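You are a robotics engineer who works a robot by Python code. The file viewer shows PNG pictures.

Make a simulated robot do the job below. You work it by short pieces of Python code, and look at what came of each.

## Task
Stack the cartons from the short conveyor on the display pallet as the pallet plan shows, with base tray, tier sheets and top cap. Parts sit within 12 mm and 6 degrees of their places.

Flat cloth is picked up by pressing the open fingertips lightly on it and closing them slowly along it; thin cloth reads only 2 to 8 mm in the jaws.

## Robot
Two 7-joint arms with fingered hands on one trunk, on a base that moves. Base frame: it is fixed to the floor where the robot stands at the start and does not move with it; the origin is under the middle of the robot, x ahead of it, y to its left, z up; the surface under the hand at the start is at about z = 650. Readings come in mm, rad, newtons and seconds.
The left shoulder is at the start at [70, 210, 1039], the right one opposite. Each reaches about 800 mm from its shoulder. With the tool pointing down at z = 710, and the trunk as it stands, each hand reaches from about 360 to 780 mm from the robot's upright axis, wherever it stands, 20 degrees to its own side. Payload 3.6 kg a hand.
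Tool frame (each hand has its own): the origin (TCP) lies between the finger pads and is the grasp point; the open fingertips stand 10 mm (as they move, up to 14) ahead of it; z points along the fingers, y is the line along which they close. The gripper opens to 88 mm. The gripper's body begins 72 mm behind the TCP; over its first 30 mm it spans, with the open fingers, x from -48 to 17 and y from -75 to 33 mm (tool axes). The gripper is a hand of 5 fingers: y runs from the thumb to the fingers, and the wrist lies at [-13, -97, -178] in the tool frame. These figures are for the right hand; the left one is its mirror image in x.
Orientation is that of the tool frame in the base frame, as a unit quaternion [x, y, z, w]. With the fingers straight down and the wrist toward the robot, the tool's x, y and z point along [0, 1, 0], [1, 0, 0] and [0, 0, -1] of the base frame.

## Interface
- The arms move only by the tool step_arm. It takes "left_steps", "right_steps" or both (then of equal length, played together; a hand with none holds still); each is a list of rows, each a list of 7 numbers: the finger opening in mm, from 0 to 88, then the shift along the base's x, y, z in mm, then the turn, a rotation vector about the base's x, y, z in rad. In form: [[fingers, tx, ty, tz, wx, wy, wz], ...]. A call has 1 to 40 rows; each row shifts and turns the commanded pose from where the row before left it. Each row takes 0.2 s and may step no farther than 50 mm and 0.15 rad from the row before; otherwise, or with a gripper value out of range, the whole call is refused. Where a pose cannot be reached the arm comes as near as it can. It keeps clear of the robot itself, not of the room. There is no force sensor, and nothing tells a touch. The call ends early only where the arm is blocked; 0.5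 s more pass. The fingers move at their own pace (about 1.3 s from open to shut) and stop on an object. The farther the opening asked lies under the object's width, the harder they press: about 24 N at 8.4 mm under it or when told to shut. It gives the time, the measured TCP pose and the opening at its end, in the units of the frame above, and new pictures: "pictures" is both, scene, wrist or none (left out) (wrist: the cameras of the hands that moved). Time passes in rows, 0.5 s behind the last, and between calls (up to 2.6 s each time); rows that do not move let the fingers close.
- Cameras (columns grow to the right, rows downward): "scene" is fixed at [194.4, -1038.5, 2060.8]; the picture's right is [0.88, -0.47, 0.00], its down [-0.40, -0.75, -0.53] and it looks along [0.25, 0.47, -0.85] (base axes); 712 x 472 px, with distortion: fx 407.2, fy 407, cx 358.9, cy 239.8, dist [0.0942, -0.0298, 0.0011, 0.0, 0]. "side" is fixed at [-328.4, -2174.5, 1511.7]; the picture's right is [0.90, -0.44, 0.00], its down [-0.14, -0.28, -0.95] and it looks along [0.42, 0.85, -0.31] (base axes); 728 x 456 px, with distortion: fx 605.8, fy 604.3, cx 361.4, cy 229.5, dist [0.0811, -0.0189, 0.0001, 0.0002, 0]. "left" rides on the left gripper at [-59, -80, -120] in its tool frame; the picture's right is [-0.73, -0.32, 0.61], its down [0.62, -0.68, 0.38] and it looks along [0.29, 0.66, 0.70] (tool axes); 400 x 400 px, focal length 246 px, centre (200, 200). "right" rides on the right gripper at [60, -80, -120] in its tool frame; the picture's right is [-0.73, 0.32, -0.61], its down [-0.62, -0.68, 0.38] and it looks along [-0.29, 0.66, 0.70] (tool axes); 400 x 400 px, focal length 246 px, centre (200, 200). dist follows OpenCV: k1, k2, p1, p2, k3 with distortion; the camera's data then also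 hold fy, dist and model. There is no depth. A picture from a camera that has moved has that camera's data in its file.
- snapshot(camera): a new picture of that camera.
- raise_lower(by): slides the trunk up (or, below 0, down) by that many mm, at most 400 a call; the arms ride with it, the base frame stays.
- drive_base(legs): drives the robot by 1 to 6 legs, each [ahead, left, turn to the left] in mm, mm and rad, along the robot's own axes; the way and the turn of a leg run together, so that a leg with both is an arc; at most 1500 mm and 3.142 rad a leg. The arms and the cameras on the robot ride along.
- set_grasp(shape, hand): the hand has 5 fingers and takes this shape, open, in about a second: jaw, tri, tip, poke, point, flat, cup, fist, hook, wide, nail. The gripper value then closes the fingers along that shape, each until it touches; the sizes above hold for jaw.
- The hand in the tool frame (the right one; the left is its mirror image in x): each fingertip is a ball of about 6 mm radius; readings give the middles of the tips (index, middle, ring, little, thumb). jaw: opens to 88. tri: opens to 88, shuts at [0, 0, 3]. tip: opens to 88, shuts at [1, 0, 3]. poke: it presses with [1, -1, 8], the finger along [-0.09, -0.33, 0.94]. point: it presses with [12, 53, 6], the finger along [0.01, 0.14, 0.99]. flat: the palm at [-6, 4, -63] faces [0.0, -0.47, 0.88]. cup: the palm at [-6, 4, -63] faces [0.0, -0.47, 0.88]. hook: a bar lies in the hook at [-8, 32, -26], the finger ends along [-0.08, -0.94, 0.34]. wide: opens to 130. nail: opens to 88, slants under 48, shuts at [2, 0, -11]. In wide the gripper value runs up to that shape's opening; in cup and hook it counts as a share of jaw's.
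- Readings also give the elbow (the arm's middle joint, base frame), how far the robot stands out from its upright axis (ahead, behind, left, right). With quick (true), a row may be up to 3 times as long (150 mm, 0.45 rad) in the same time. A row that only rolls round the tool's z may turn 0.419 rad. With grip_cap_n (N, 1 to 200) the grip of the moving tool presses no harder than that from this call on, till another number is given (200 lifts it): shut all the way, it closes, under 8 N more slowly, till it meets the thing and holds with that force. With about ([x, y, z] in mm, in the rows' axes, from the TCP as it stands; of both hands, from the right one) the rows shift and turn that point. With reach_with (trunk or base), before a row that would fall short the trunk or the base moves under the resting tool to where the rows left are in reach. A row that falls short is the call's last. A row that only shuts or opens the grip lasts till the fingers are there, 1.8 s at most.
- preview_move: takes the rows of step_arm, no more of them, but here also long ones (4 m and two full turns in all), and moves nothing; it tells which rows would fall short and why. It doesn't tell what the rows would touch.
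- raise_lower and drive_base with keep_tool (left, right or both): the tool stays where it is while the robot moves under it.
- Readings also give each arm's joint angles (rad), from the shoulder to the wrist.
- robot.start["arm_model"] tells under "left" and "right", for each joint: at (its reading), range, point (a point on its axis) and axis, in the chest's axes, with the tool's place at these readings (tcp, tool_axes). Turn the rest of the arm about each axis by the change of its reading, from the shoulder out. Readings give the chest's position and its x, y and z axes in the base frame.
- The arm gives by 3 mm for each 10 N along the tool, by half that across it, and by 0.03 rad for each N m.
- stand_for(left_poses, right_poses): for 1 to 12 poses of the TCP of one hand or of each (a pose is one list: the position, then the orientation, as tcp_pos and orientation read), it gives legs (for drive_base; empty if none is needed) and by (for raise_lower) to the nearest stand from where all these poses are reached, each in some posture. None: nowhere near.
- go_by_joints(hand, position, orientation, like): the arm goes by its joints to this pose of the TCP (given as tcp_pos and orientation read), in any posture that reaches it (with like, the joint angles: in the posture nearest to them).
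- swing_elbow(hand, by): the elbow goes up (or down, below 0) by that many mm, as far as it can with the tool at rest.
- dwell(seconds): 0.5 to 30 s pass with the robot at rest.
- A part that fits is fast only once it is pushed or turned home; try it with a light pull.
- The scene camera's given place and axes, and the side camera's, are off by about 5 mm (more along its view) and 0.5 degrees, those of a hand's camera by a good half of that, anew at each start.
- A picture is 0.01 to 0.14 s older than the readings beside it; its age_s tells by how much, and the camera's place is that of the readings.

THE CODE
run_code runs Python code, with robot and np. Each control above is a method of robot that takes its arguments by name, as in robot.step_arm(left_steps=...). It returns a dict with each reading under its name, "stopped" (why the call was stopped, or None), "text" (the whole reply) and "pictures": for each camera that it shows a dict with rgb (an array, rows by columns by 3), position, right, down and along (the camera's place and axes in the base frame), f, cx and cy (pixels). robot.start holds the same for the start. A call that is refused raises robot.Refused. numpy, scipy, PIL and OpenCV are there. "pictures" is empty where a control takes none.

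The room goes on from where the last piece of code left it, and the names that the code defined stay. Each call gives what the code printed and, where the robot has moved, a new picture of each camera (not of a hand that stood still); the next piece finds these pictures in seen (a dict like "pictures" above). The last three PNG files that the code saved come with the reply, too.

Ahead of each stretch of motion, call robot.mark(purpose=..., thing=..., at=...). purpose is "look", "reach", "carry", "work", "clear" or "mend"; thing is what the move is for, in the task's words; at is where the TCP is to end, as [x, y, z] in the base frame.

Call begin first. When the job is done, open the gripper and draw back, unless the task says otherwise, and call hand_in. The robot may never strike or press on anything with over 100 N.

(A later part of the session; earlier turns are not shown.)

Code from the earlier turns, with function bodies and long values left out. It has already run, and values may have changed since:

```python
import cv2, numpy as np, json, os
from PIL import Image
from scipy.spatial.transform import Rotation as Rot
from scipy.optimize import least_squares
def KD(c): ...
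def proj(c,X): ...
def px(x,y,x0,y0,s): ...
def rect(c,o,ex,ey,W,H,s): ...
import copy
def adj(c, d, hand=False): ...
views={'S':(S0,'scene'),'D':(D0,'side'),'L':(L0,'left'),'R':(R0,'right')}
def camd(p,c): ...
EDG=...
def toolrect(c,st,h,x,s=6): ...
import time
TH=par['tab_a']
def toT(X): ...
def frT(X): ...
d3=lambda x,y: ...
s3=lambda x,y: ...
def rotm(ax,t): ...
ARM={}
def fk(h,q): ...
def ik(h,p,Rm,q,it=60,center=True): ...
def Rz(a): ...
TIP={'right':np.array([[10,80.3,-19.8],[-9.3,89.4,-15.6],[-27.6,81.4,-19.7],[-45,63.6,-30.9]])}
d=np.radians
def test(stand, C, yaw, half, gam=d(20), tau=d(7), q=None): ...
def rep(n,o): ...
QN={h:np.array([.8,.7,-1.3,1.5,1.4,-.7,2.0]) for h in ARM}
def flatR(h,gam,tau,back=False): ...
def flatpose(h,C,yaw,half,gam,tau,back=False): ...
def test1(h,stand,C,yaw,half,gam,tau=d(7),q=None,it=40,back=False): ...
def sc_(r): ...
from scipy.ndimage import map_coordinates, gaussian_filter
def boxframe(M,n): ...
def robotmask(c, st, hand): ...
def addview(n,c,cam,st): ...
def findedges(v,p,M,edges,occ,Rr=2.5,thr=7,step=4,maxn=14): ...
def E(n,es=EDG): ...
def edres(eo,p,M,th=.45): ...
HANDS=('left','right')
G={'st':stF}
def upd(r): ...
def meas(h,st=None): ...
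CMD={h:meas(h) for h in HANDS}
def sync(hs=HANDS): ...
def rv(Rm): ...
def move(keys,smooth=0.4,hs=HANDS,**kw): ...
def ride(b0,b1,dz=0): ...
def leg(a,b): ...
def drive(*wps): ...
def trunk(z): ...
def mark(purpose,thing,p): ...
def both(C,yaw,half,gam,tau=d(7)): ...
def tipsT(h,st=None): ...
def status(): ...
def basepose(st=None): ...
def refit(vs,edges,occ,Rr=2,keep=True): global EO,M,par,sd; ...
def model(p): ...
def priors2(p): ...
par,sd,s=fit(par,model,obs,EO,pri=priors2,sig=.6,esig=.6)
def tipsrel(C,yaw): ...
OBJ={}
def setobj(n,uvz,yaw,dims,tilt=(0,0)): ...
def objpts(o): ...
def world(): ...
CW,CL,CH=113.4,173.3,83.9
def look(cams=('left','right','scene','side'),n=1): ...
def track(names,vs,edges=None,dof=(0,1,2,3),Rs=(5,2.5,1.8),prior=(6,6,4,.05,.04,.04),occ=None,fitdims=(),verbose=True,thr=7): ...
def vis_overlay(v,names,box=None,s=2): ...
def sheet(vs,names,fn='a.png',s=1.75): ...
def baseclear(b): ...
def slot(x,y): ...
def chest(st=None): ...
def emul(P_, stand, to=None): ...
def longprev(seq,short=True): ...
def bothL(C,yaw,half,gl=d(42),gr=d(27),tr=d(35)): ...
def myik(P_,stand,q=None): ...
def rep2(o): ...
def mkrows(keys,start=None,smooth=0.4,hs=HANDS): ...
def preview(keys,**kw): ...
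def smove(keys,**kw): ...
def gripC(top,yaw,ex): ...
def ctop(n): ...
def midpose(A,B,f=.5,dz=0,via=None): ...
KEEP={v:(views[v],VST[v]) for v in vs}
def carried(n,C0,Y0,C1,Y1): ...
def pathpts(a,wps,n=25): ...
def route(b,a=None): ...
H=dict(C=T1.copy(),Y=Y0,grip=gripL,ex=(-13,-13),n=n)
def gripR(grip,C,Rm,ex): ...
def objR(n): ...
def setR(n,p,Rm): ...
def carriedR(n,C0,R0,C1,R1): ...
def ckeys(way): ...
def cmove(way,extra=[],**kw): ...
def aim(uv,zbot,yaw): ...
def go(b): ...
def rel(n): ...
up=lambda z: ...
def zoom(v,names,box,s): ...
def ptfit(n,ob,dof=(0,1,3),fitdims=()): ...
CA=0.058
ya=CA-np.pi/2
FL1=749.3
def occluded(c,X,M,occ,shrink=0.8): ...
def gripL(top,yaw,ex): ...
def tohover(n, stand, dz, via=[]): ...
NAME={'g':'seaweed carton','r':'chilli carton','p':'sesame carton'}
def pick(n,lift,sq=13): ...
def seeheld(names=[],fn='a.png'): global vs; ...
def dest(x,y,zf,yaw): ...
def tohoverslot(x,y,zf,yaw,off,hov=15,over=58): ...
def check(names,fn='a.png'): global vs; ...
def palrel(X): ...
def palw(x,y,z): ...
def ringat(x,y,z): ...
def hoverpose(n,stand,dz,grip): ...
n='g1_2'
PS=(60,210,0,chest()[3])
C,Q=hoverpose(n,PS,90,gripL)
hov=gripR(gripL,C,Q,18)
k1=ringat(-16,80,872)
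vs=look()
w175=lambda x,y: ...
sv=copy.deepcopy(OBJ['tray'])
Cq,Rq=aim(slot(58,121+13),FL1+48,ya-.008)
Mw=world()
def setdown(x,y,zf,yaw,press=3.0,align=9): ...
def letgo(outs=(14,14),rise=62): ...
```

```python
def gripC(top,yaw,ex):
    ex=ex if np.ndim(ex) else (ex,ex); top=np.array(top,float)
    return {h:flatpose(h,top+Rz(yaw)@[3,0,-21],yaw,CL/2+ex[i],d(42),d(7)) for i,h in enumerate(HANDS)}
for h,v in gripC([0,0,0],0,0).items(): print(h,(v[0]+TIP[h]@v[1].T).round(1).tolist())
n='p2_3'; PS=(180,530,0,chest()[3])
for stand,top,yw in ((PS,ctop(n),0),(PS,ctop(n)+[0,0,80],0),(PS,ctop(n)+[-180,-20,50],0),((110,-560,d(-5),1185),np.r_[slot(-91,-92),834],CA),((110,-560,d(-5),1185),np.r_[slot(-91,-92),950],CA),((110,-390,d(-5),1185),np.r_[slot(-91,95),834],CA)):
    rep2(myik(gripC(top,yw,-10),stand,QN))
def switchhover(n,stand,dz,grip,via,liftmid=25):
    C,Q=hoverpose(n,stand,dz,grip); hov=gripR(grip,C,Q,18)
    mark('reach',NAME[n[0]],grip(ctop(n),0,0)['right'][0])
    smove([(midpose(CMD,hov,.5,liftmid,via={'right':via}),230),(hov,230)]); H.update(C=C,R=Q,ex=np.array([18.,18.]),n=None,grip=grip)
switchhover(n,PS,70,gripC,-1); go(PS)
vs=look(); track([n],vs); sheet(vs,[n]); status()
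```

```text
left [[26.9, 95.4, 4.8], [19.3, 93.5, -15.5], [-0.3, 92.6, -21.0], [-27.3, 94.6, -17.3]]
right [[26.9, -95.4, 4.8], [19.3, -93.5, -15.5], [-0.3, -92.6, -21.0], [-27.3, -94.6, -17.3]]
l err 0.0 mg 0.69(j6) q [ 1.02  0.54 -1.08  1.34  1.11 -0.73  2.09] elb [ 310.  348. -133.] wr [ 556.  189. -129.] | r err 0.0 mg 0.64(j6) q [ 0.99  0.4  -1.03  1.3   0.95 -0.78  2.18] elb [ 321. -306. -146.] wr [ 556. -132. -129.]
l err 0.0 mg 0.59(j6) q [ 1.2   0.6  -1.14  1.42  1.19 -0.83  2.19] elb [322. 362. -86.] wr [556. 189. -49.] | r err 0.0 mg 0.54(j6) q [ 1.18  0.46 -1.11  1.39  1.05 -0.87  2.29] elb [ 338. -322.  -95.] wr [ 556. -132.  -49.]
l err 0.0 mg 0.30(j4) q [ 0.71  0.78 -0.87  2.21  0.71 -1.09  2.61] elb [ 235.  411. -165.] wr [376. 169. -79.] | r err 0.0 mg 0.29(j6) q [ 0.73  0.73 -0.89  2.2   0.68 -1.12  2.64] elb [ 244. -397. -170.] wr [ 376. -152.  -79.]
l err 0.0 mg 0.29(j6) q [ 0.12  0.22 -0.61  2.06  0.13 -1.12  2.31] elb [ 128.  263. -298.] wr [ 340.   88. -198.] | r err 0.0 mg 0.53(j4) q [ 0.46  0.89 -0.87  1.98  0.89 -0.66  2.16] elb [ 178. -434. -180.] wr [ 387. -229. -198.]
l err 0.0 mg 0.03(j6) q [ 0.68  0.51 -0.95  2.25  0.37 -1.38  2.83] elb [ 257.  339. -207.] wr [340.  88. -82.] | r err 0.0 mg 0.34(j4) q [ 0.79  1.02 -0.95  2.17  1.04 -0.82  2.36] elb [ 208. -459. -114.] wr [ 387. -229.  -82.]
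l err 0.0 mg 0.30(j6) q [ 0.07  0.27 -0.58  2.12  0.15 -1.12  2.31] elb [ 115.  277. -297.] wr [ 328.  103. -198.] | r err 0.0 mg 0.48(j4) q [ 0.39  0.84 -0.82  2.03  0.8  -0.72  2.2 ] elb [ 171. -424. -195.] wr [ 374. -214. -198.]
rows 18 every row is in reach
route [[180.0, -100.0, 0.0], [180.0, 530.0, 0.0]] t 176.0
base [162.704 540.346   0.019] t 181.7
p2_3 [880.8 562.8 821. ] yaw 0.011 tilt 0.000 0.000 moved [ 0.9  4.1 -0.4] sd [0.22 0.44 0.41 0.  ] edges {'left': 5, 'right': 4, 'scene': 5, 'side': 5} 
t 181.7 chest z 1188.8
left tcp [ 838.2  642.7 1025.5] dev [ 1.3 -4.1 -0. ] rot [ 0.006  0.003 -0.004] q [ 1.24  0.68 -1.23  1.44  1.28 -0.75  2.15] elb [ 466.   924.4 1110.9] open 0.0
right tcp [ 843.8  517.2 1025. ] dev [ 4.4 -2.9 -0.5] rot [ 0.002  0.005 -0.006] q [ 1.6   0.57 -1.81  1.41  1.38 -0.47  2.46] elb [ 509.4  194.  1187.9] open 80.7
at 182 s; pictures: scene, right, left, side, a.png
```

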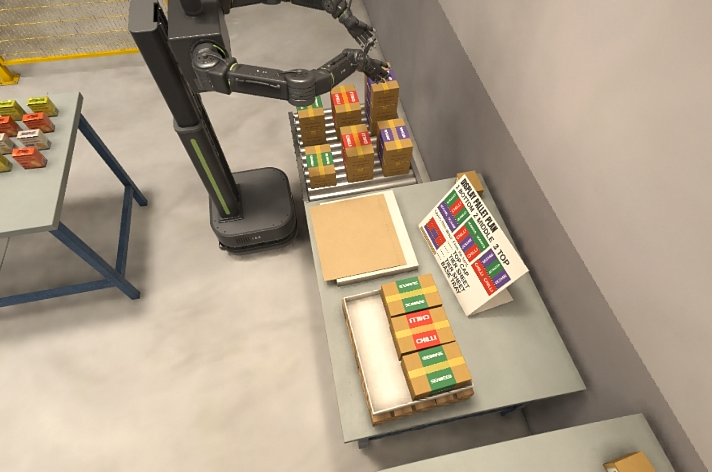

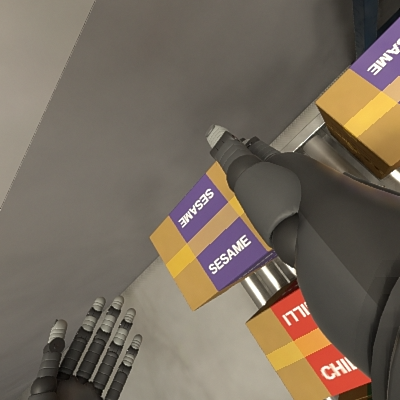

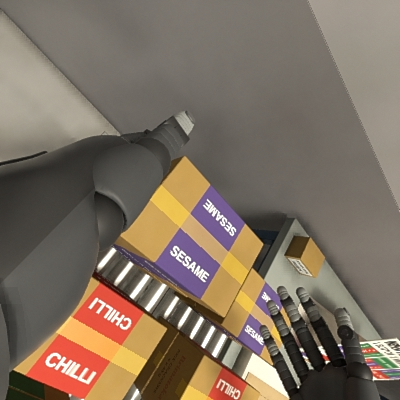

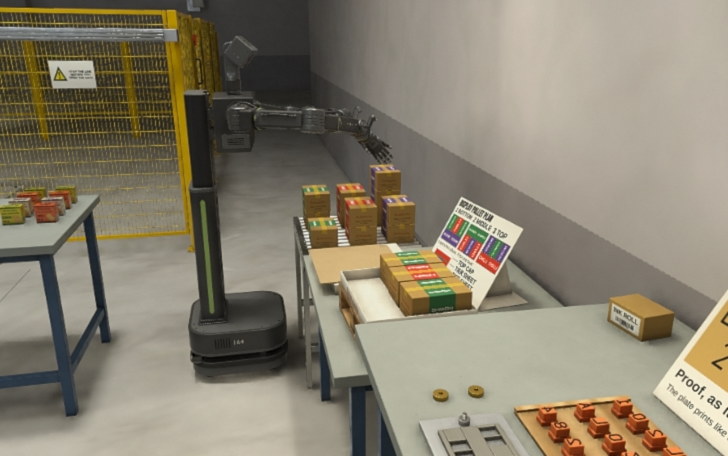

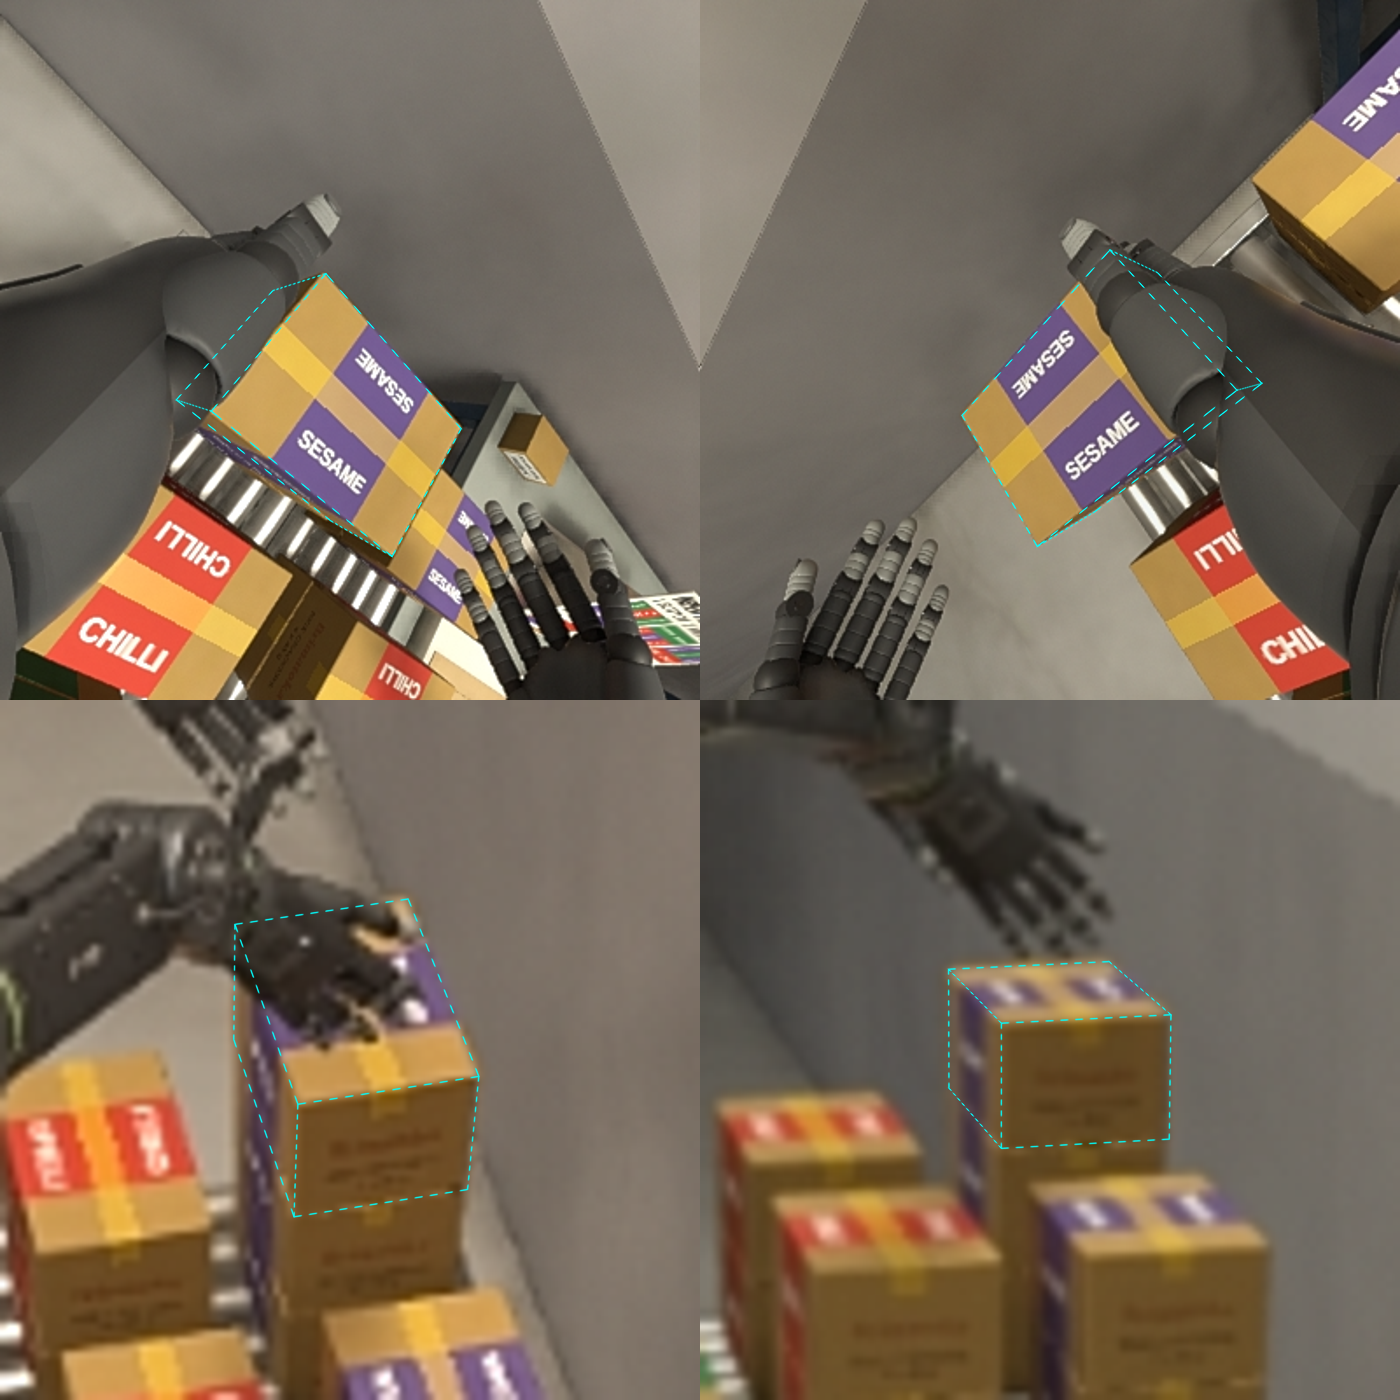

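```python
def gripC(top,yaw,ex):
    ex=ex if np.ndim(ex) else (ex,ex); top=np.array(top,float)
    return {h:flatpose(h,top+Rz(yaw)@[3,0,-19.5],yaw,CL/2+ex[i],d(42),d(7)) for i,h in enumerate(HANDS)}
H['grip']=gripC
ST=(75,-540,d(-4),1188)
seq=[emul(gripC(np.r_[slot(-95,-88),z],CA,-10),ST) for z in (950,834)]; longprev(seq)
dest(-92,-92,FL1,CA)
pick(n,[(-15,0,40),(-170,-45,50)],sq=10); seeheld()
```

```text
every row is in reach
rows 8 every row is in reach
rows 11 every row is in reach
p2_3 [707.9 512.9 869.1] yaw 0.013 tilt -0.014 0.031 moved [-2.8 -4.9 -1.9] sd [0.37 2.55 0.67 0.   0.01 0.01] edges {'left': 4, 'right': 4, 'scene': 4, 'side': 4} 
 in clamp [-0.3 -3.7 -2. ] [-0.013  0.031  0.002] devs [[2.7, 5.7, -2.7], [1.2, -4.6, -1.8]]
at 187 s; pictures: scene, right, left, side, a.png
```

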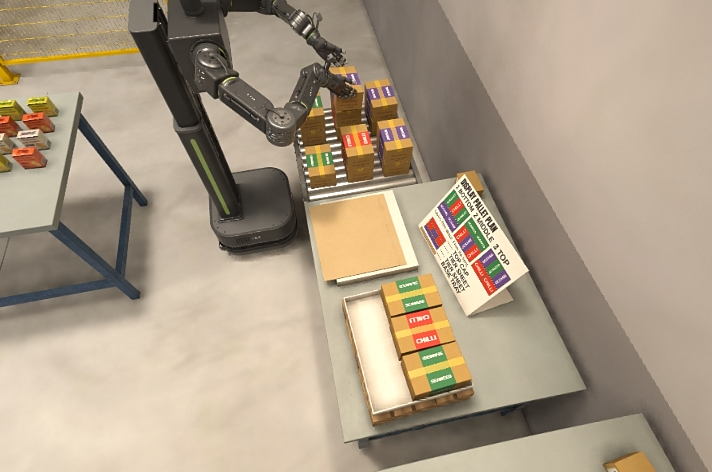

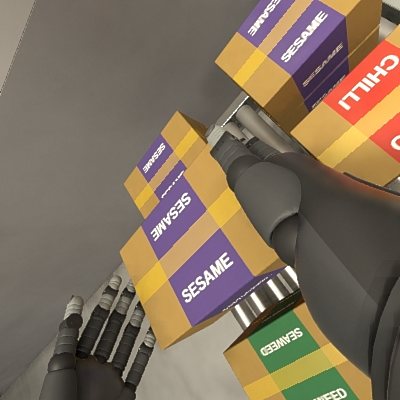

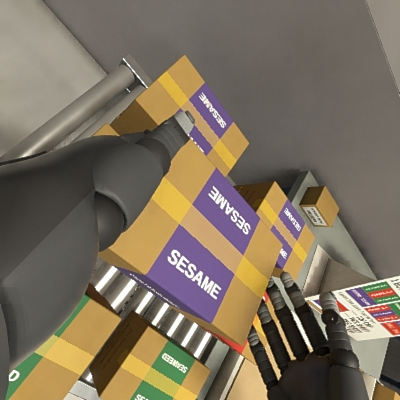

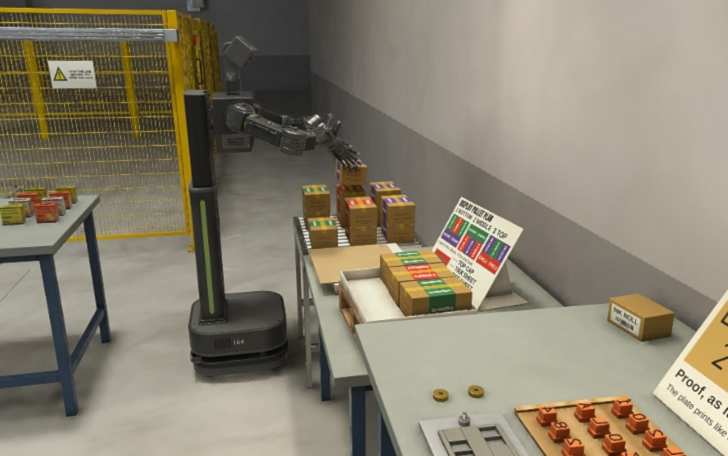

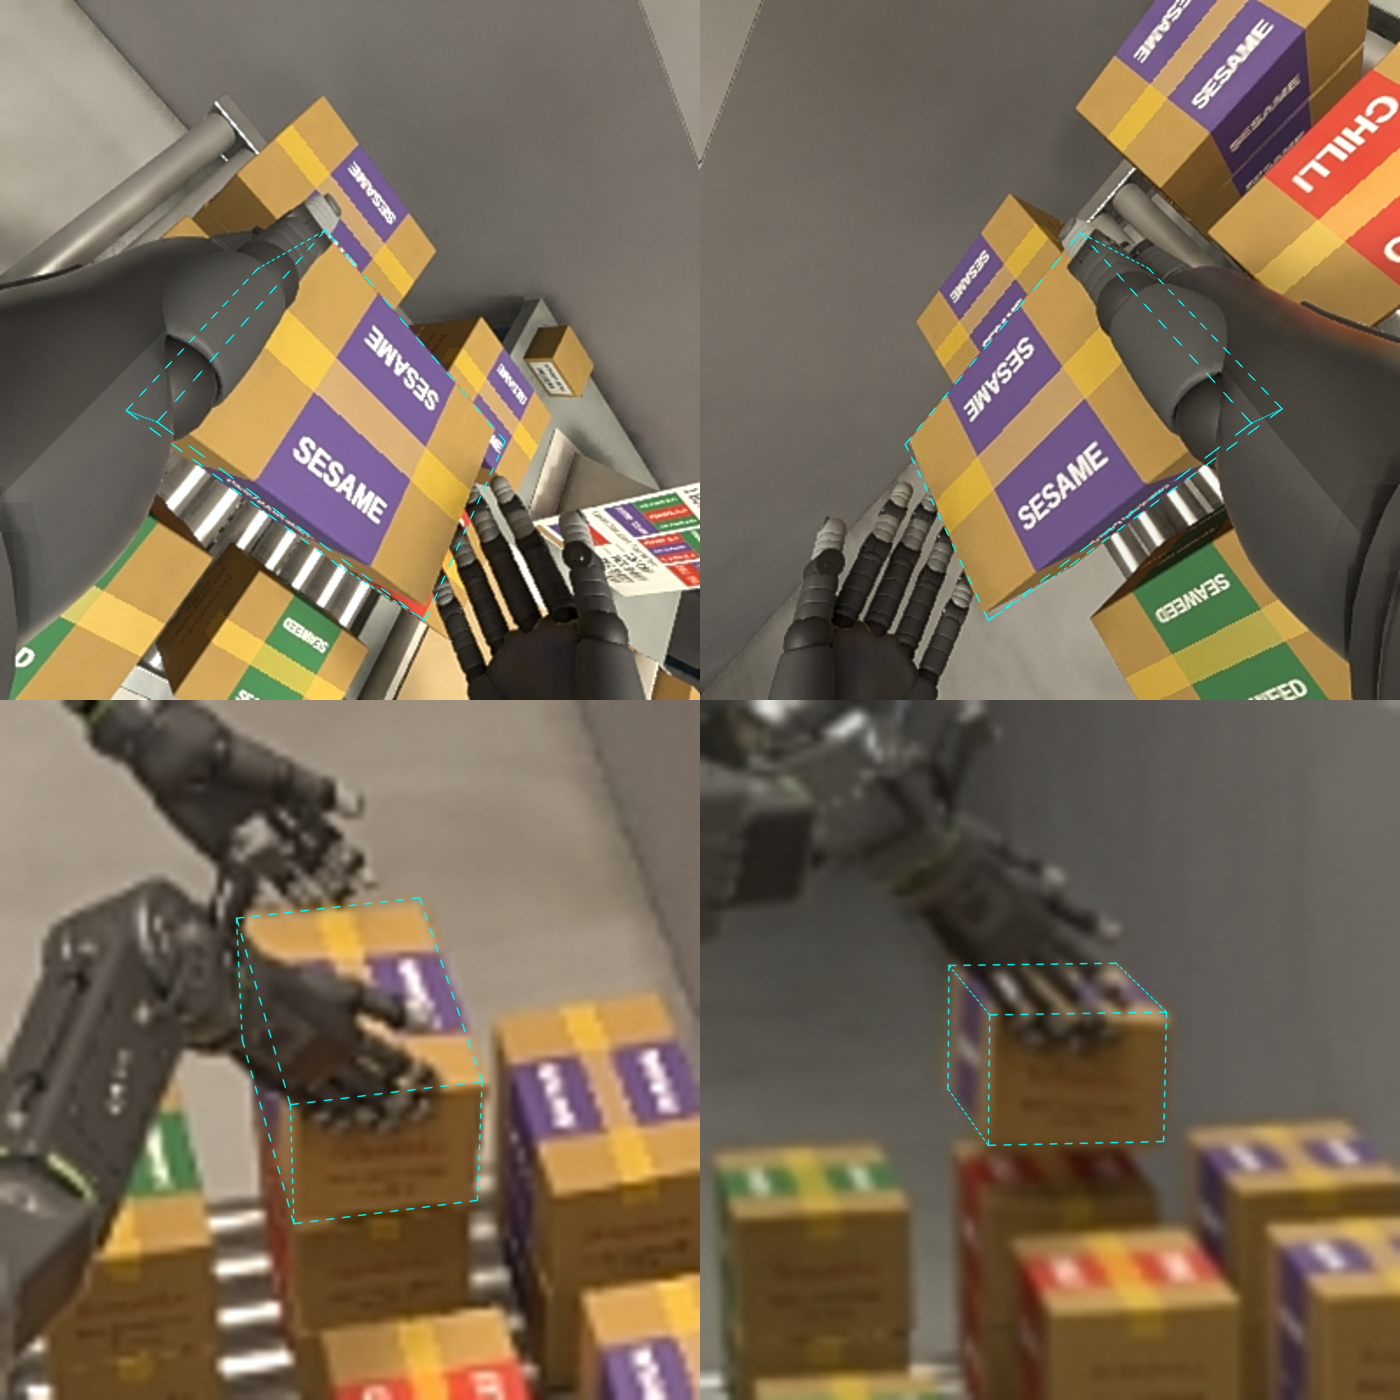

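```python
ims=[]
kv=list(KEEP)
for nm,pose,v in (('g1',[551.6,299.2,819.7,-.002],kv[1]),('g2',[550.7,558.5,905.1,.022],kv[0]),('g2',[550.7,558.5,905.1,.022],kv[1]),('r2',[715.7,558.9,905.1,.013],kv[0])):
    c=adj(KEEP[v][0][0],camd(par,KEEP[v][0][1])); Rm=Rz(TH+pose[3]); o=frT(pose[:3])
    im=rect(c,o+Rm@[70,100,0],-Rm[:,1],-Rm[:,0],200,140,3.5).copy()
    for t in range(-90,100,10): cv2.line(im,(int((100+t)*3.5),0),(int((100+t)*3.5),14),(0,0,0),1); cv2.line(im,(int((100+t)*3.5),238),(int((100+t)*3.5),252),(0,0,0),1)
    for t in range(-60,70,10): cv2.line(im,(0,int((70+t)*3.5)),(14,int((70+t)*3.5)),(0,0,0),1)
    ims.append(im)
    f=im.astype(float); gx=np.linalg.norm(np.diff(gaussian_filter(f[75:110].mean(0),(1.5,0)),axis=0),axis=1); gy=np.linalg.norm(np.diff(gaussian_filter(f[:,500:560].mean(1),(1.5,0)),axis=0),axis=1)
    from scipy.signal import find_peaks
    print(nm,(find_peaks(gx,height=3)[0]+.5)/3.5-100,(find_peaks(gy,height=2)[0]+.5)/3.5-70)
Image.fromarray(np.vstack([np.hstack(ims[:2]),np.hstack(ims[2:])])).save('a.png')
```

```text
g1 [-99.3 -93.3 -91.  -89.3 -87.3 -38.7 -21.3  -6.4  -3.6  -0.7   1.6   7.
   8.4  12.7  14.7  16.4  21.3  25.9  30.7  38.1  84.7  86.4  88.1  96.4] [-60.4 -57.6 -55.  -13.6 -11.6  -9.9   9.3  56.1  67.   68.4]
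g2 [-85.3 -83.3 -81.3 -37.9 -28.4  -5.9  -1.9   0.4   2.7   7.3   9.3  13.
  38.7  86.7] [-59.9 -56.7 -54.1 -10.7  10.1  12.1  54.4  57.3  60.7  62.7]
g2 [-87.  -39.3 -29.  -26.7 -21.9 -16.4 -14.7  -9.3  -7.9  -5.   -2.4  -0.4
   3.    5.    7.3  10.1  13.6  21.   23.   28.1  29.6  37.6  40.7  42.7
  80.7  86.7] [-28.1 -25.3  -9.9  -6.1   7.9   9.6  11.3  56.7  58.4]
r2 [-98.4 -89.3 -86.7 -37.9 -29.9 -13.9 -11.3   0.4   3.    5.9   9.9  13.
  17.9  21.3  31.9  38.4  83.3  86.7  90.7] [-61.  -57.3 -53.6 -11.6   9.3  56.7  59.6]
at 187 s; pictures: a.png
```

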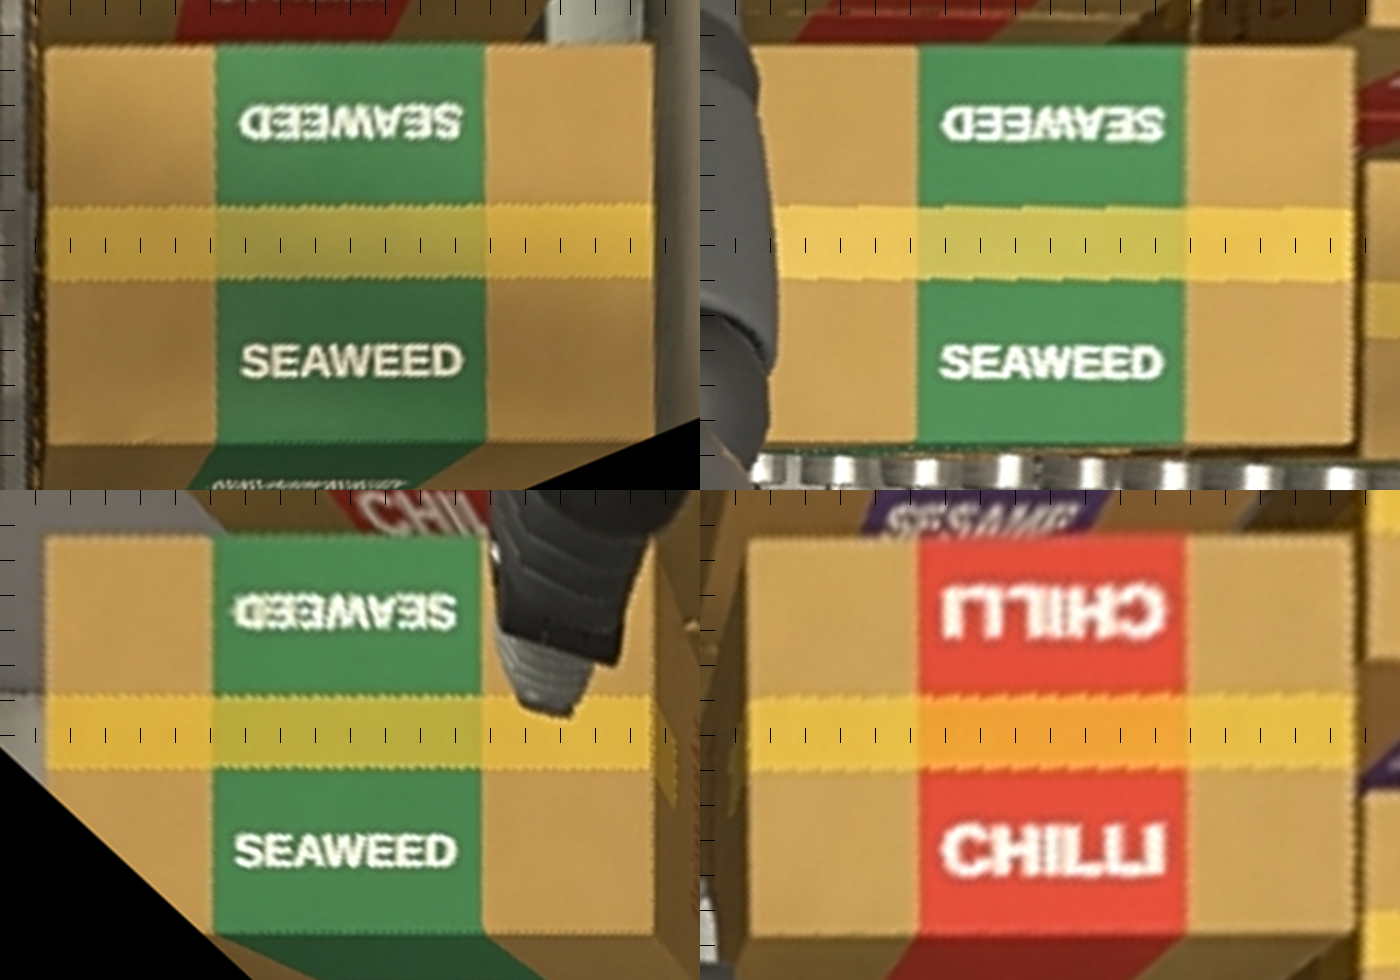

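```python
_objpts=objpts
def objpts(o):
    Pw=_objpts(o)
    if abs(o['dims'][1]-CL)<3:
        x=o['x']; Rm=Rz(TH)@Rot.from_rotvec([x[4],x[5],0]).as_matrix()@Rz(x[3]); t=Rz(TH)@x[:3]; w=CW/2+.2; l=CL/2
        for sy,ny in ((1,'L'),(-1,'R')):
            for sx,nx in ((1,'F'),(-1,'N')):
                Pw['b'+ny+nx+'t']=t+Rm@[sx*w,sy*38.3,CH]; Pw['b'+ny+nx+'b']=t+Rm@[sx*w,sy*38.3,0]; Pw['t'+ny+nx]=t+Rm@[sx*10.4,sy*l,CH]
        Pw['mid']=t+Rm@[0,0,CH]; Pw['midN']=t+Rm@[-w,0,CH/2]; Pw['midF']=t+Rm@[w,0,CH/2]
    return Pw
def findprint(v,p,M,n,occ,Rr):
    c0,cam=views[v]; c=adj(c0,camd(p,cam)); img=c0['rgb'].astype(np.float32); H_,W_=img.shape[:2]; out=[]; K,Dd=KD(c)
    sb_=img[...,0]-img[...,1] if n[0]=='r' else img[...,2]-img[...,0]; st_=img[...,0]+img[...,1]-2*img[...,2]
    ls=[('bLNt','bLFt',sb_,'mid',14),('bRNt','bRFt',sb_,'mid',14),('tLN','tRN',st_,'mid',14),('tLF','tRF',st_,'mid',14)]+[('b'+y+x+'t','b'+y+x+'b',sb_,'mid'+x,8) for y in 'LR' for x in 'NF']
    ts=np.arange(-Rr-1,Rr+1.01,.25)
    for a,b,sig,ins,thr in ls:
        a,b=n+'.'+a,n+'.'+b; A,B=M[a],M[b]
        if min((A-c['position'])@c['along'],(B-c['position'])@c['along'])<30: continue
        ln=np.linalg.norm(np.diff(proj(c,[A,B]),axis=0)); m=int(min(14,ln/4))
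        if m<2: continue
        X=A+((np.arange(m)+.5)/m*.88+.06)[:,None]*(B-A); uv=proj(c,X); tg=proj(c,X+(B-A)*.01)-uv; tg/=np.linalg.norm(tg,axis=1)[:,None]; nr=tg[:,::-1]*[1,-1]
        wd=((proj(c,M[n+'.'+ins])-uv)*nr).sum(1)
        if abs(np.median(wd))<2.2: continue
        nr*=np.sign(np.median(wd))
        ok=~occluded(c,X,M,occ)&(uv[:,0]>5)&(uv[:,0]<W_-6)&(uv[:,1]>5)&(uv[:,1]<H_-6); l=[]
        for i in np.where(ok)[0]:
            if c0['mask'][int(round(uv[i,1])),int(round(uv[i,0]))]: continue
            pp=uv[i]+ts[:,None,None]*nr[i]+np.array([-1.5,-.5,.5,1.5])[None,:,None]*tg[i]
            pr=map_coordinates(sig,[pp[...,1],pp[...,0]],order=1,mode='nearest').mean(1); g=gaussian_filter(pr[4:]-pr[:-4],1.5); tt=ts[2:-2]; j=g.argmax()
            if j<2 or j>len(g)-3 or g[j]<thr: continue
            l.append(uv[i]+(tt[j]+.125*(g[j-1]-g[j+1])/(g[j-1]-2*g[j]+g[j+1]-1e-9))*nr[i])
        if len(l)>=2: out.append((v,a,b,np.c_[cv2.undistortPoints(np.array(l)[:,None,:],K,Dd)[:,0],np.ones(len(l))]))
    return out
_findedges=findedges
def findedges(v,p,M,edges,occ,Rr=2.5,thr=7,**kw):
    ns=[n for n in dict.fromkeys(a.split('.')[0] for a,b in edges) if n+'.mid' in M]
    out=[] if (ns and Rr>6) else _findedges(v,p,M,edges,occ,Rr=Rr,thr=thr,**kw)
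    for n in ns: out+=findprint(v,p,M,n,occ,Rr+ (2 if Rr>6 else 0))
    return out
def seeheld(names=[],fn='a.png'):
    global vs
    n=H['n']; vs=look(); track([n],vs,dof=range(6),Rs=(9,7,2.5,2),prior=(8,8,6,.05,.06,.06))
    if names: track(names,vs,dof=(0,1,3),Rs=(3,2))
    Q=H['R'].T; x=OBJ[n]['x']; print(' in clamp',Q@(x[:3]+objR(n)@[0,0,CH]-H['C']),np.array2string(rv(Q@objR(n)),precision=3),'devs',[(Q@(meas(h)[0]-CMD[h][0])).round(1).tolist() for h in HANDS])
    sheet(vs,[n]+names,fn)
seeheld(); x=OBJ[n]['x']; tipsrel(x[:3]+objR(n)@[0,0,CH],x[3])
```

```text
p2_3 [707.1 515.5 866.6] yaw 0.024 tilt -0.015 0.096 moved [-0.9  2.6 -2.4] sd [0.21 0.49 0.26 0.   0.01 0.  ] edges {'left': 10, 'right': 11, 'scene': 4, 'side': 4} 
 in clamp [ 4.3 -1.1 -4.8] [-0.014  0.096  0.013] devs [[2.7, 5.7, -2.7], [1.2, -4.6, -1.8]]
left [[26.0, 94.6, 9.0], [18.6, 92.0, -10.0], [-0.8, 91.6, -15.4], [-29.0, 90.2, -13.4], [18.0, 99.0, 53.8]] in tool [[-9.8, 81.1, -20.9], [8.5, 89.0, -15.9], [26.6, 81.1, -20.2], [46.3, 62.5, -28.3], [-34.0, 46.8, -38.9]]
right [[21.5, -92.1, 10.5], [14.9, -90.5, -10.4], [-4.1, -89.8, -16.0], [-32.6, -89.1, -13.5], [14.1, -97.6, 53.7]] in tool [[10.0, 80.4, -21.4], [-8.9, 90.6, -16.8], [-26.8, 83.2, -21.0], [-46.4, 64.7, -30.5], [33.6, 48.1, -40.1]]
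at 187 s; pictures: a.png
```

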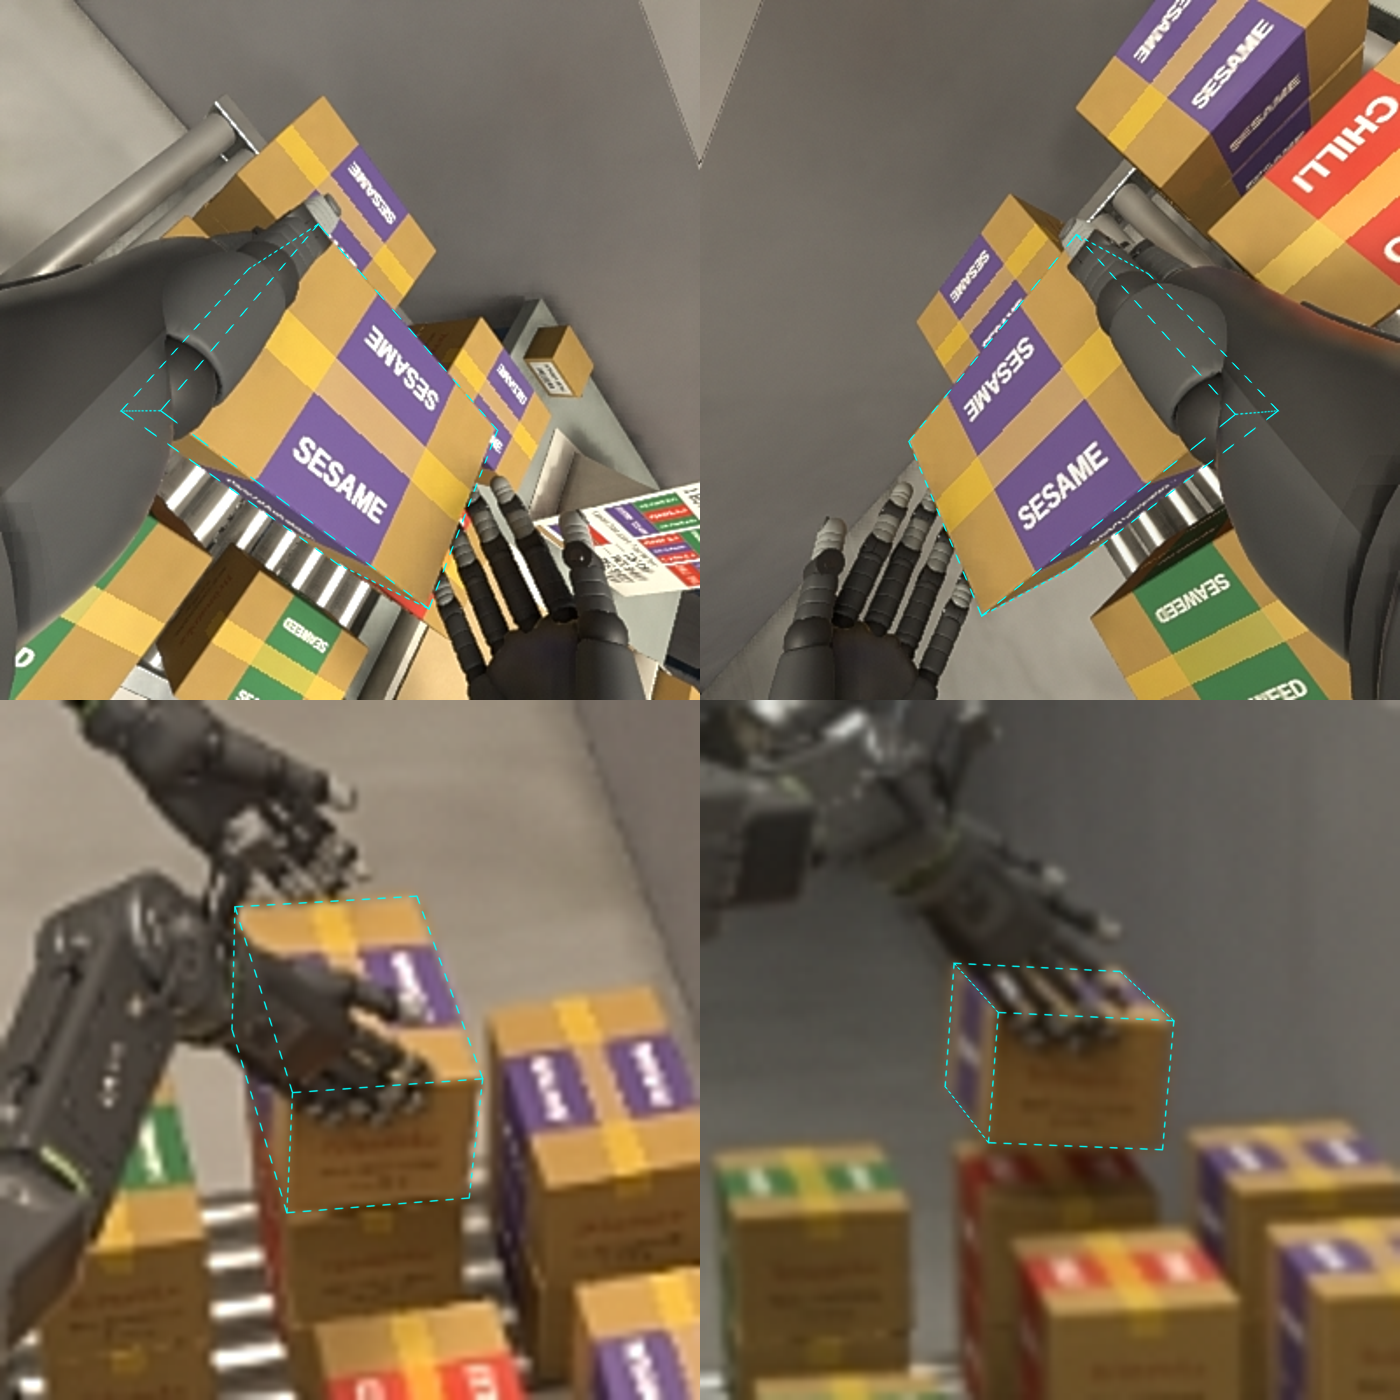

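```python
VOFF={}; NUIS=[]
def V(v):
    c=adj(views[v][0],camd(par,views[v][1]))
    return adj(c,VOFF[v]) if v in VOFF else c
def pv(v):
    p=dict(par)
    if v in VOFF:
        for i in range(6): p[views[v][1]+'%d'%i]+=VOFF[v][i]
    return p
PRI={'held':(8,8,6,.05,.06,.06),'new':(6,6,.01,.05,1e-4,1e-4),'rest':(1.2,1.2,.01,.01,1e-4,1e-4),'pick':(2.5,2.5,1.,.02,1e-4,1e-4)}
def track2(kinds,vs,Rs=(9,7,3,2),edges=None,verbose=True,camsd=(1.5,1.5,1.5,.004,.004,.004)):
    names=list(kinds); x0={n:OBJ[n]['x'].copy() for n in names}
    pr={n:np.array(PRI[k] if isinstance(k,str) else k,float) for n,k in kinds.items()}
    idx={n:np.where(pr[n]>[.1,.1,.1,1e-3,1e-3,1e-3])[0] for n in names}; hv=[v for v in vs if views[v][1] in ARM]
    base={v:adj(views[v][0],camd(par,views[v][1])) for v in vs}; camsd=np.array(camsd)
    for v in hv: VOFF.setdefault(v,np.zeros(6))
    def setx(z):
        i=0
        for n in names: k=len(idx[n]); OBJ[n]['x'][idx[n]]=x0[n][idx[n]]+z[i:i+k]*pr[n][idx[n]]; i+=k
        for v in hv: VOFF[v]=z[i:i+6]*camsd; i+=6
    z=np.r_[np.zeros(sum(len(i) for i in idx.values())),np.concatenate([VOFF[v]/camsd for v in hv]) if hv else []]
    for Rr in Rs:
        Mw=world(); eo=[]
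        for v in vs:
            for n in names:
                r_=Rr if views[v][1] in ARM else min(Rr,2.2)
                if kinds[n]=='rest': r_=min(r_,3.5)
                if Rr>6 and r_<6 and n+'.mid' in Mw: eo+=findprint(v,pv(v),Mw,n,list(OBJ),r_)
                else: eo+=findedges(v,pv(v),Mw,E(n,(edges or {}).get(n,EDG)),list(OBJ),Rr=r_)
        wt=[base[v]['f']/np.hypot(.45,.45*base[v]['f']/np.linalg.norm(Mw[a]-base[v]['position']))*min(1,(4/len(nv))**.5) for v,a,b,nv in eo]
        def res(z,parts=False):
            setx(z); Mw={n+'.'+kk:v for n in names for kk,v in objpts(OBJ[n]).items()}
            cs={v:(adj(base[v],VOFF[v]) if v in hv else base[v]) for v in vs}; CR={v:np.array([c['right'],c['down'],c['along']]) for v,c in cs.items()}; r=[]
            for (v,a,b,nv),w in zip(eo,wt):
                A=Mw[a]-cs[v]['position']; B=Mw[b]-cs[v]['position']
                nn=CR[v]@np.array([A[1]*B[2]-A[2]*B[1],A[2]*B[0]-A[0]*B[2],A[0]*B[1]-A[1]*B[0]]); e=nv@nn*(w/np.hypot(nn[0],nn[1]))
                r.append(np.sign(e)*np.sqrt(np.log1p(e*e)))
            return np.concatenate(r+[z])
        s=least_squares(res,z,max_nfev=15,diff_step=None,jac='2-point'); z=s.x; setx(z)
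    sdv=np.sqrt(np.diag(np.linalg.inv(s.jac.T@s.jac))); i=0
    for n in names:
        k=len(idx[n]); x=OBJ[n]['x']
        if verbose and k: print(n,x[:3],'yaw %.3f tilt %.3f %.3f'%tuple(x[3:]),'moved',(x-x0[n])[:3],'sd',(sdv[i:i+k]*pr[n][idx[n]])[:3].round(1),[sum(1 for e in eo if e[0]==v and e[1].startswith(n+'.')) for v in vs])
        i+=k
    if verbose: print(' cams',{views[v][1]:np.r_[VOFF[v][:3],VOFF[v][3:]*1000].round(1).tolist() for v in hv})
    for v in hv: NUIS.append((views[v][1],VOFF[v].copy(),G['st']['time']))
    return eo
OBJ[n]['x'][4:]=-.01,.03
t0=time.time()
track2({n:'held','p1_2':'rest','r1_2':'rest','p2_2':'pick','g2_2':'pick','g1_1':'pick'},vs); print(time.time()-t0); sheet(vs,[n,'p1_2','r1_2','p2_2','g2_2','g1_1'])
```

```text
p2_3 [706.5 515.5 867. ] yaw 0.028 tilt -0.011 0.094 moved [-0.6  0.   0.4] sd [0.3 0.6 0.4] [10, 11, 4, 4]
p1_2 [881.6 301.1 735.8] yaw -0.000 tilt 0.000 0.000 moved [0.1 0.8 0. ] sd [0.3 0.4 0. ] [9, 13, 13, 8]
r1_2 [716.1 300.6 736.1] yaw -0.004 tilt 0.000 0.000 moved [-0.6  0.6  0. ] sd [0.2 0.4 0. ] [3, 7, 13, 9]
p2_2 [882.1 565.2 735.8] yaw 0.013 tilt 0.000 0.000 moved [ 0.7  4.9 -0.2] sd [0.4 0.4 0.4] [9, 8, 11, 4]
g2_2 [551.3 564.7 735.9] yaw 0.001 tilt 0.000 0.000 moved [ 0.8  5.3 -0.1] sd [0.4 0.4 0.4] [6, 8, 5, 6]
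g1_1 [551.3 301.8 651.3] yaw -0.022 tilt 0.000 0.000 moved [ 0.4  2.6 -0.8] sd [0.3 0.5 0.4] [13, 0, 13, 12]
 cams {'left': [0.3, 1.5, 0.7, 1.6, -0.3, -0.8], 'right': [0.4, 0.1, -0.3, -2.2, -0.5, -1.0]}
12.740072250366211
at 187 s; pictures: a.png
```

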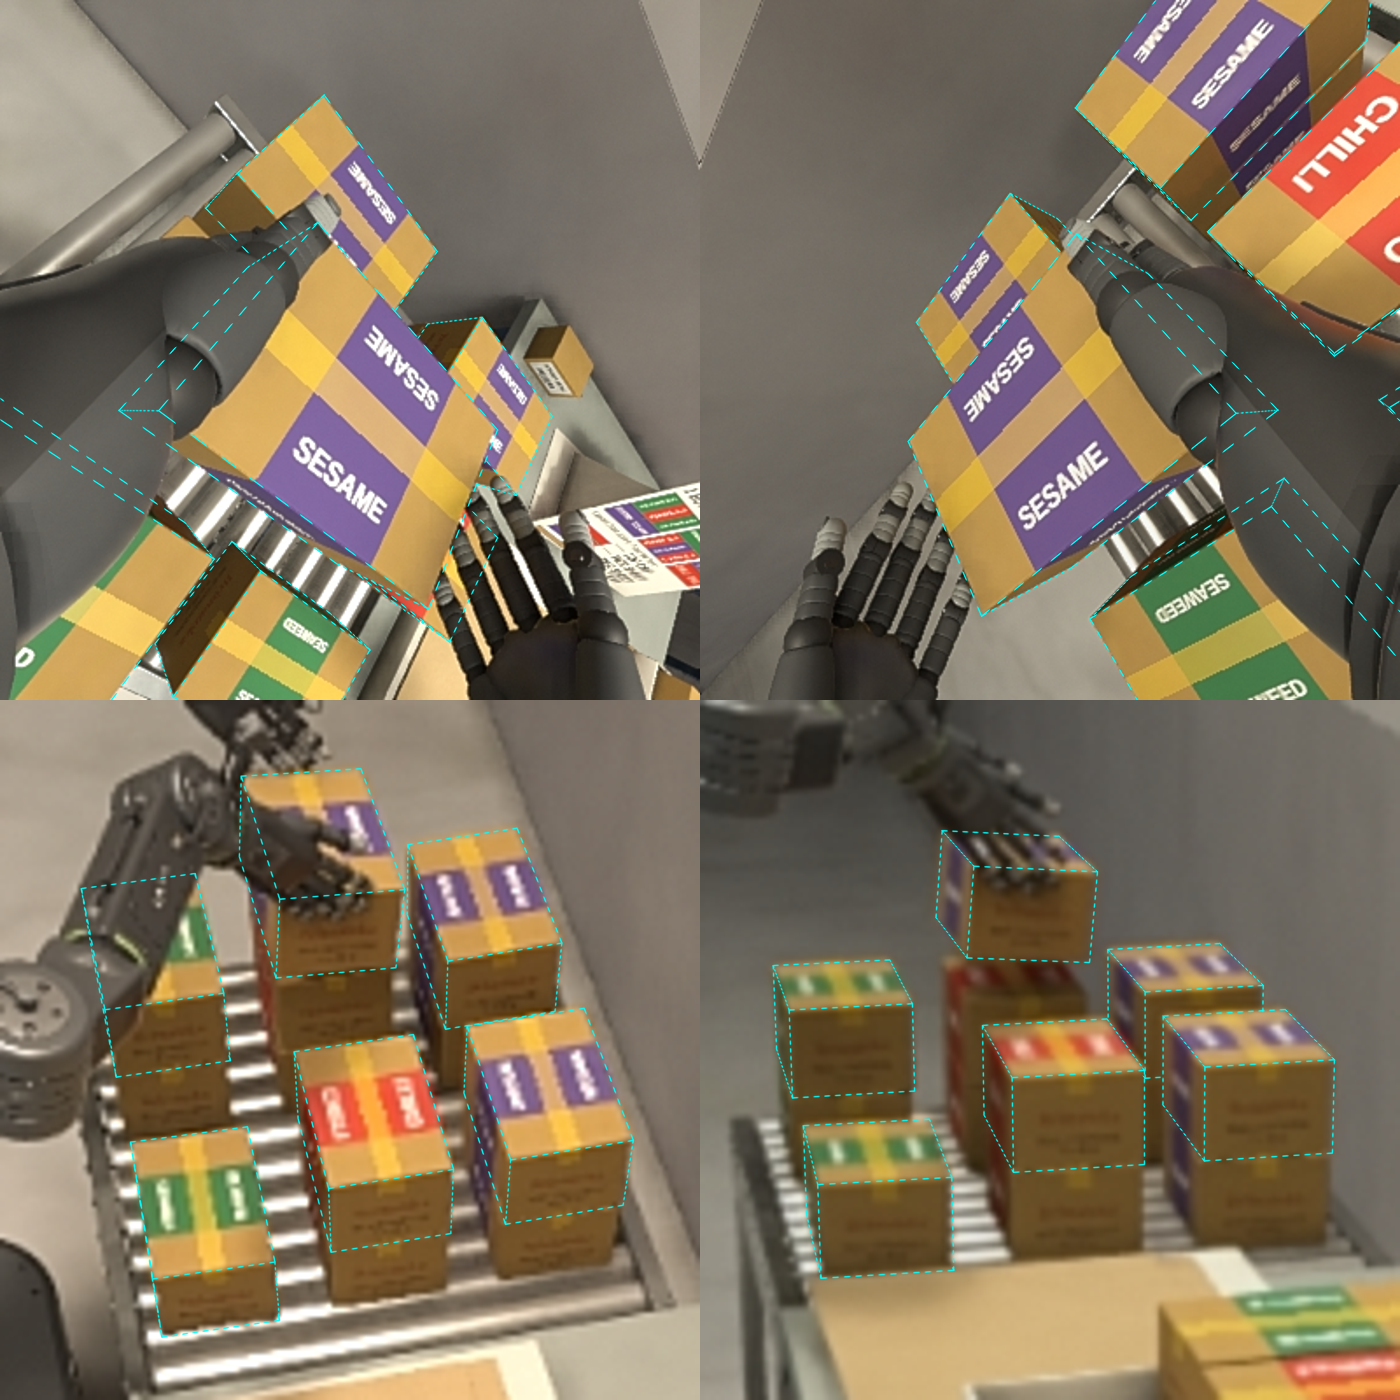

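```python
def mkgripC(fwd,toe,dep):
    def grip(top,yaw,ex):
        ex=ex if np.ndim(ex) else (ex,ex); top=np.array(top,float); o={}
        for i,h in enumerate(HANDS):
            p,Rm=flatpose(h,[fwd,0,-dep],0,CL/2+ex[i],d(42),d(7)); s=1 if h=='right' else -1
            piv=p+Rm@TIP[h][2]; Q=Rz(s*toe); o[h]=(top+Rz(yaw)@(piv+Q@(p-piv)),Rz(yaw)@Q@Rm)
        return o
    return grip
def seeheld(rest=[],fn='a.png',kinds={}):
    global vs
    n=H['n']; vs=look(); track2({n:'held',**{k:'rest' for k in rest},**kinds},vs)
    Q=H['R'].T; x=OBJ[n]['x']; print(' in clamp',Q@(x[:3]+objR(n)@[0,0,CH]-H['C']),np.array2string(rv(Q@objR(n)),precision=3),'devs',[(Q@(meas(h)[0]-CMD[h][0])).round(1).tolist() for h in HANDS])
    print(' tips',[((tipsT(h)[:4]-x[:3]-objR(n)@[0,0,CH])@objR(n)).round(1).tolist() for h in HANDS])
    sheet(vs,[n]+rest+list(kinds),fn)
H['grip']=mkgripC(3,.055,19.5)
Rq=rotm(H['R'][:,1],-.07)@H['R']
mark('carry',NAME[n[0]],H['dest'])
cmove([(H['C']+[-6,-6,4],Rq,40,-11.5)]); seeheld(['p1_2','r1_2'])
```

```text
rows 5 every row is in reach
p2_3 [706. 513. 870.] yaw -0.000 tilt -0.006 0.035 moved [-0.6  3.4 -0.9] sd [0.5 0.7 0.5] [10, 11, 4, 4]
p1_2 [881.4 301.4 735.8] yaw -0.002 tilt 0.000 0.000 moved [-0.2  0.2  0. ] sd [0.3 0.4 0. ] [8, 14, 15, 9]
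r1_2 [716.  301.3 736.1] yaw -0.003 tilt 0.000 0.000 moved [-0.1  0.7  0. ] sd [0.3 0.4 0. ] [3, 7, 13, 9]
 cams {'left': [-0.5, 0.7, 1.2, 0.8, -1.0, 1.9], 'right': [-0.7, -1.0, 1.4, -1.6, -1.8, 2.1]}
 in clamp [ 3.9  1.7 -5.3] [-0.007  0.106 -0.011] devs [[1.5, 5.1, -2.3], [-0.6, -4.2, -4.2]]
 tips [[[21.9, 88.9, 13.0], [17.3, 91.1, -6.9], [-1.8, 90.8, -15.4], [-30.7, 93.3, -17.0]], [[21.5, -91.2, 10.5], [15.1, -89.6, -9.7], [-3.3, -90.1, -17.0], [-32.0, -90.2, -18.1]]]
at 189 s; pictures: scene, right, left, side, a.png
```

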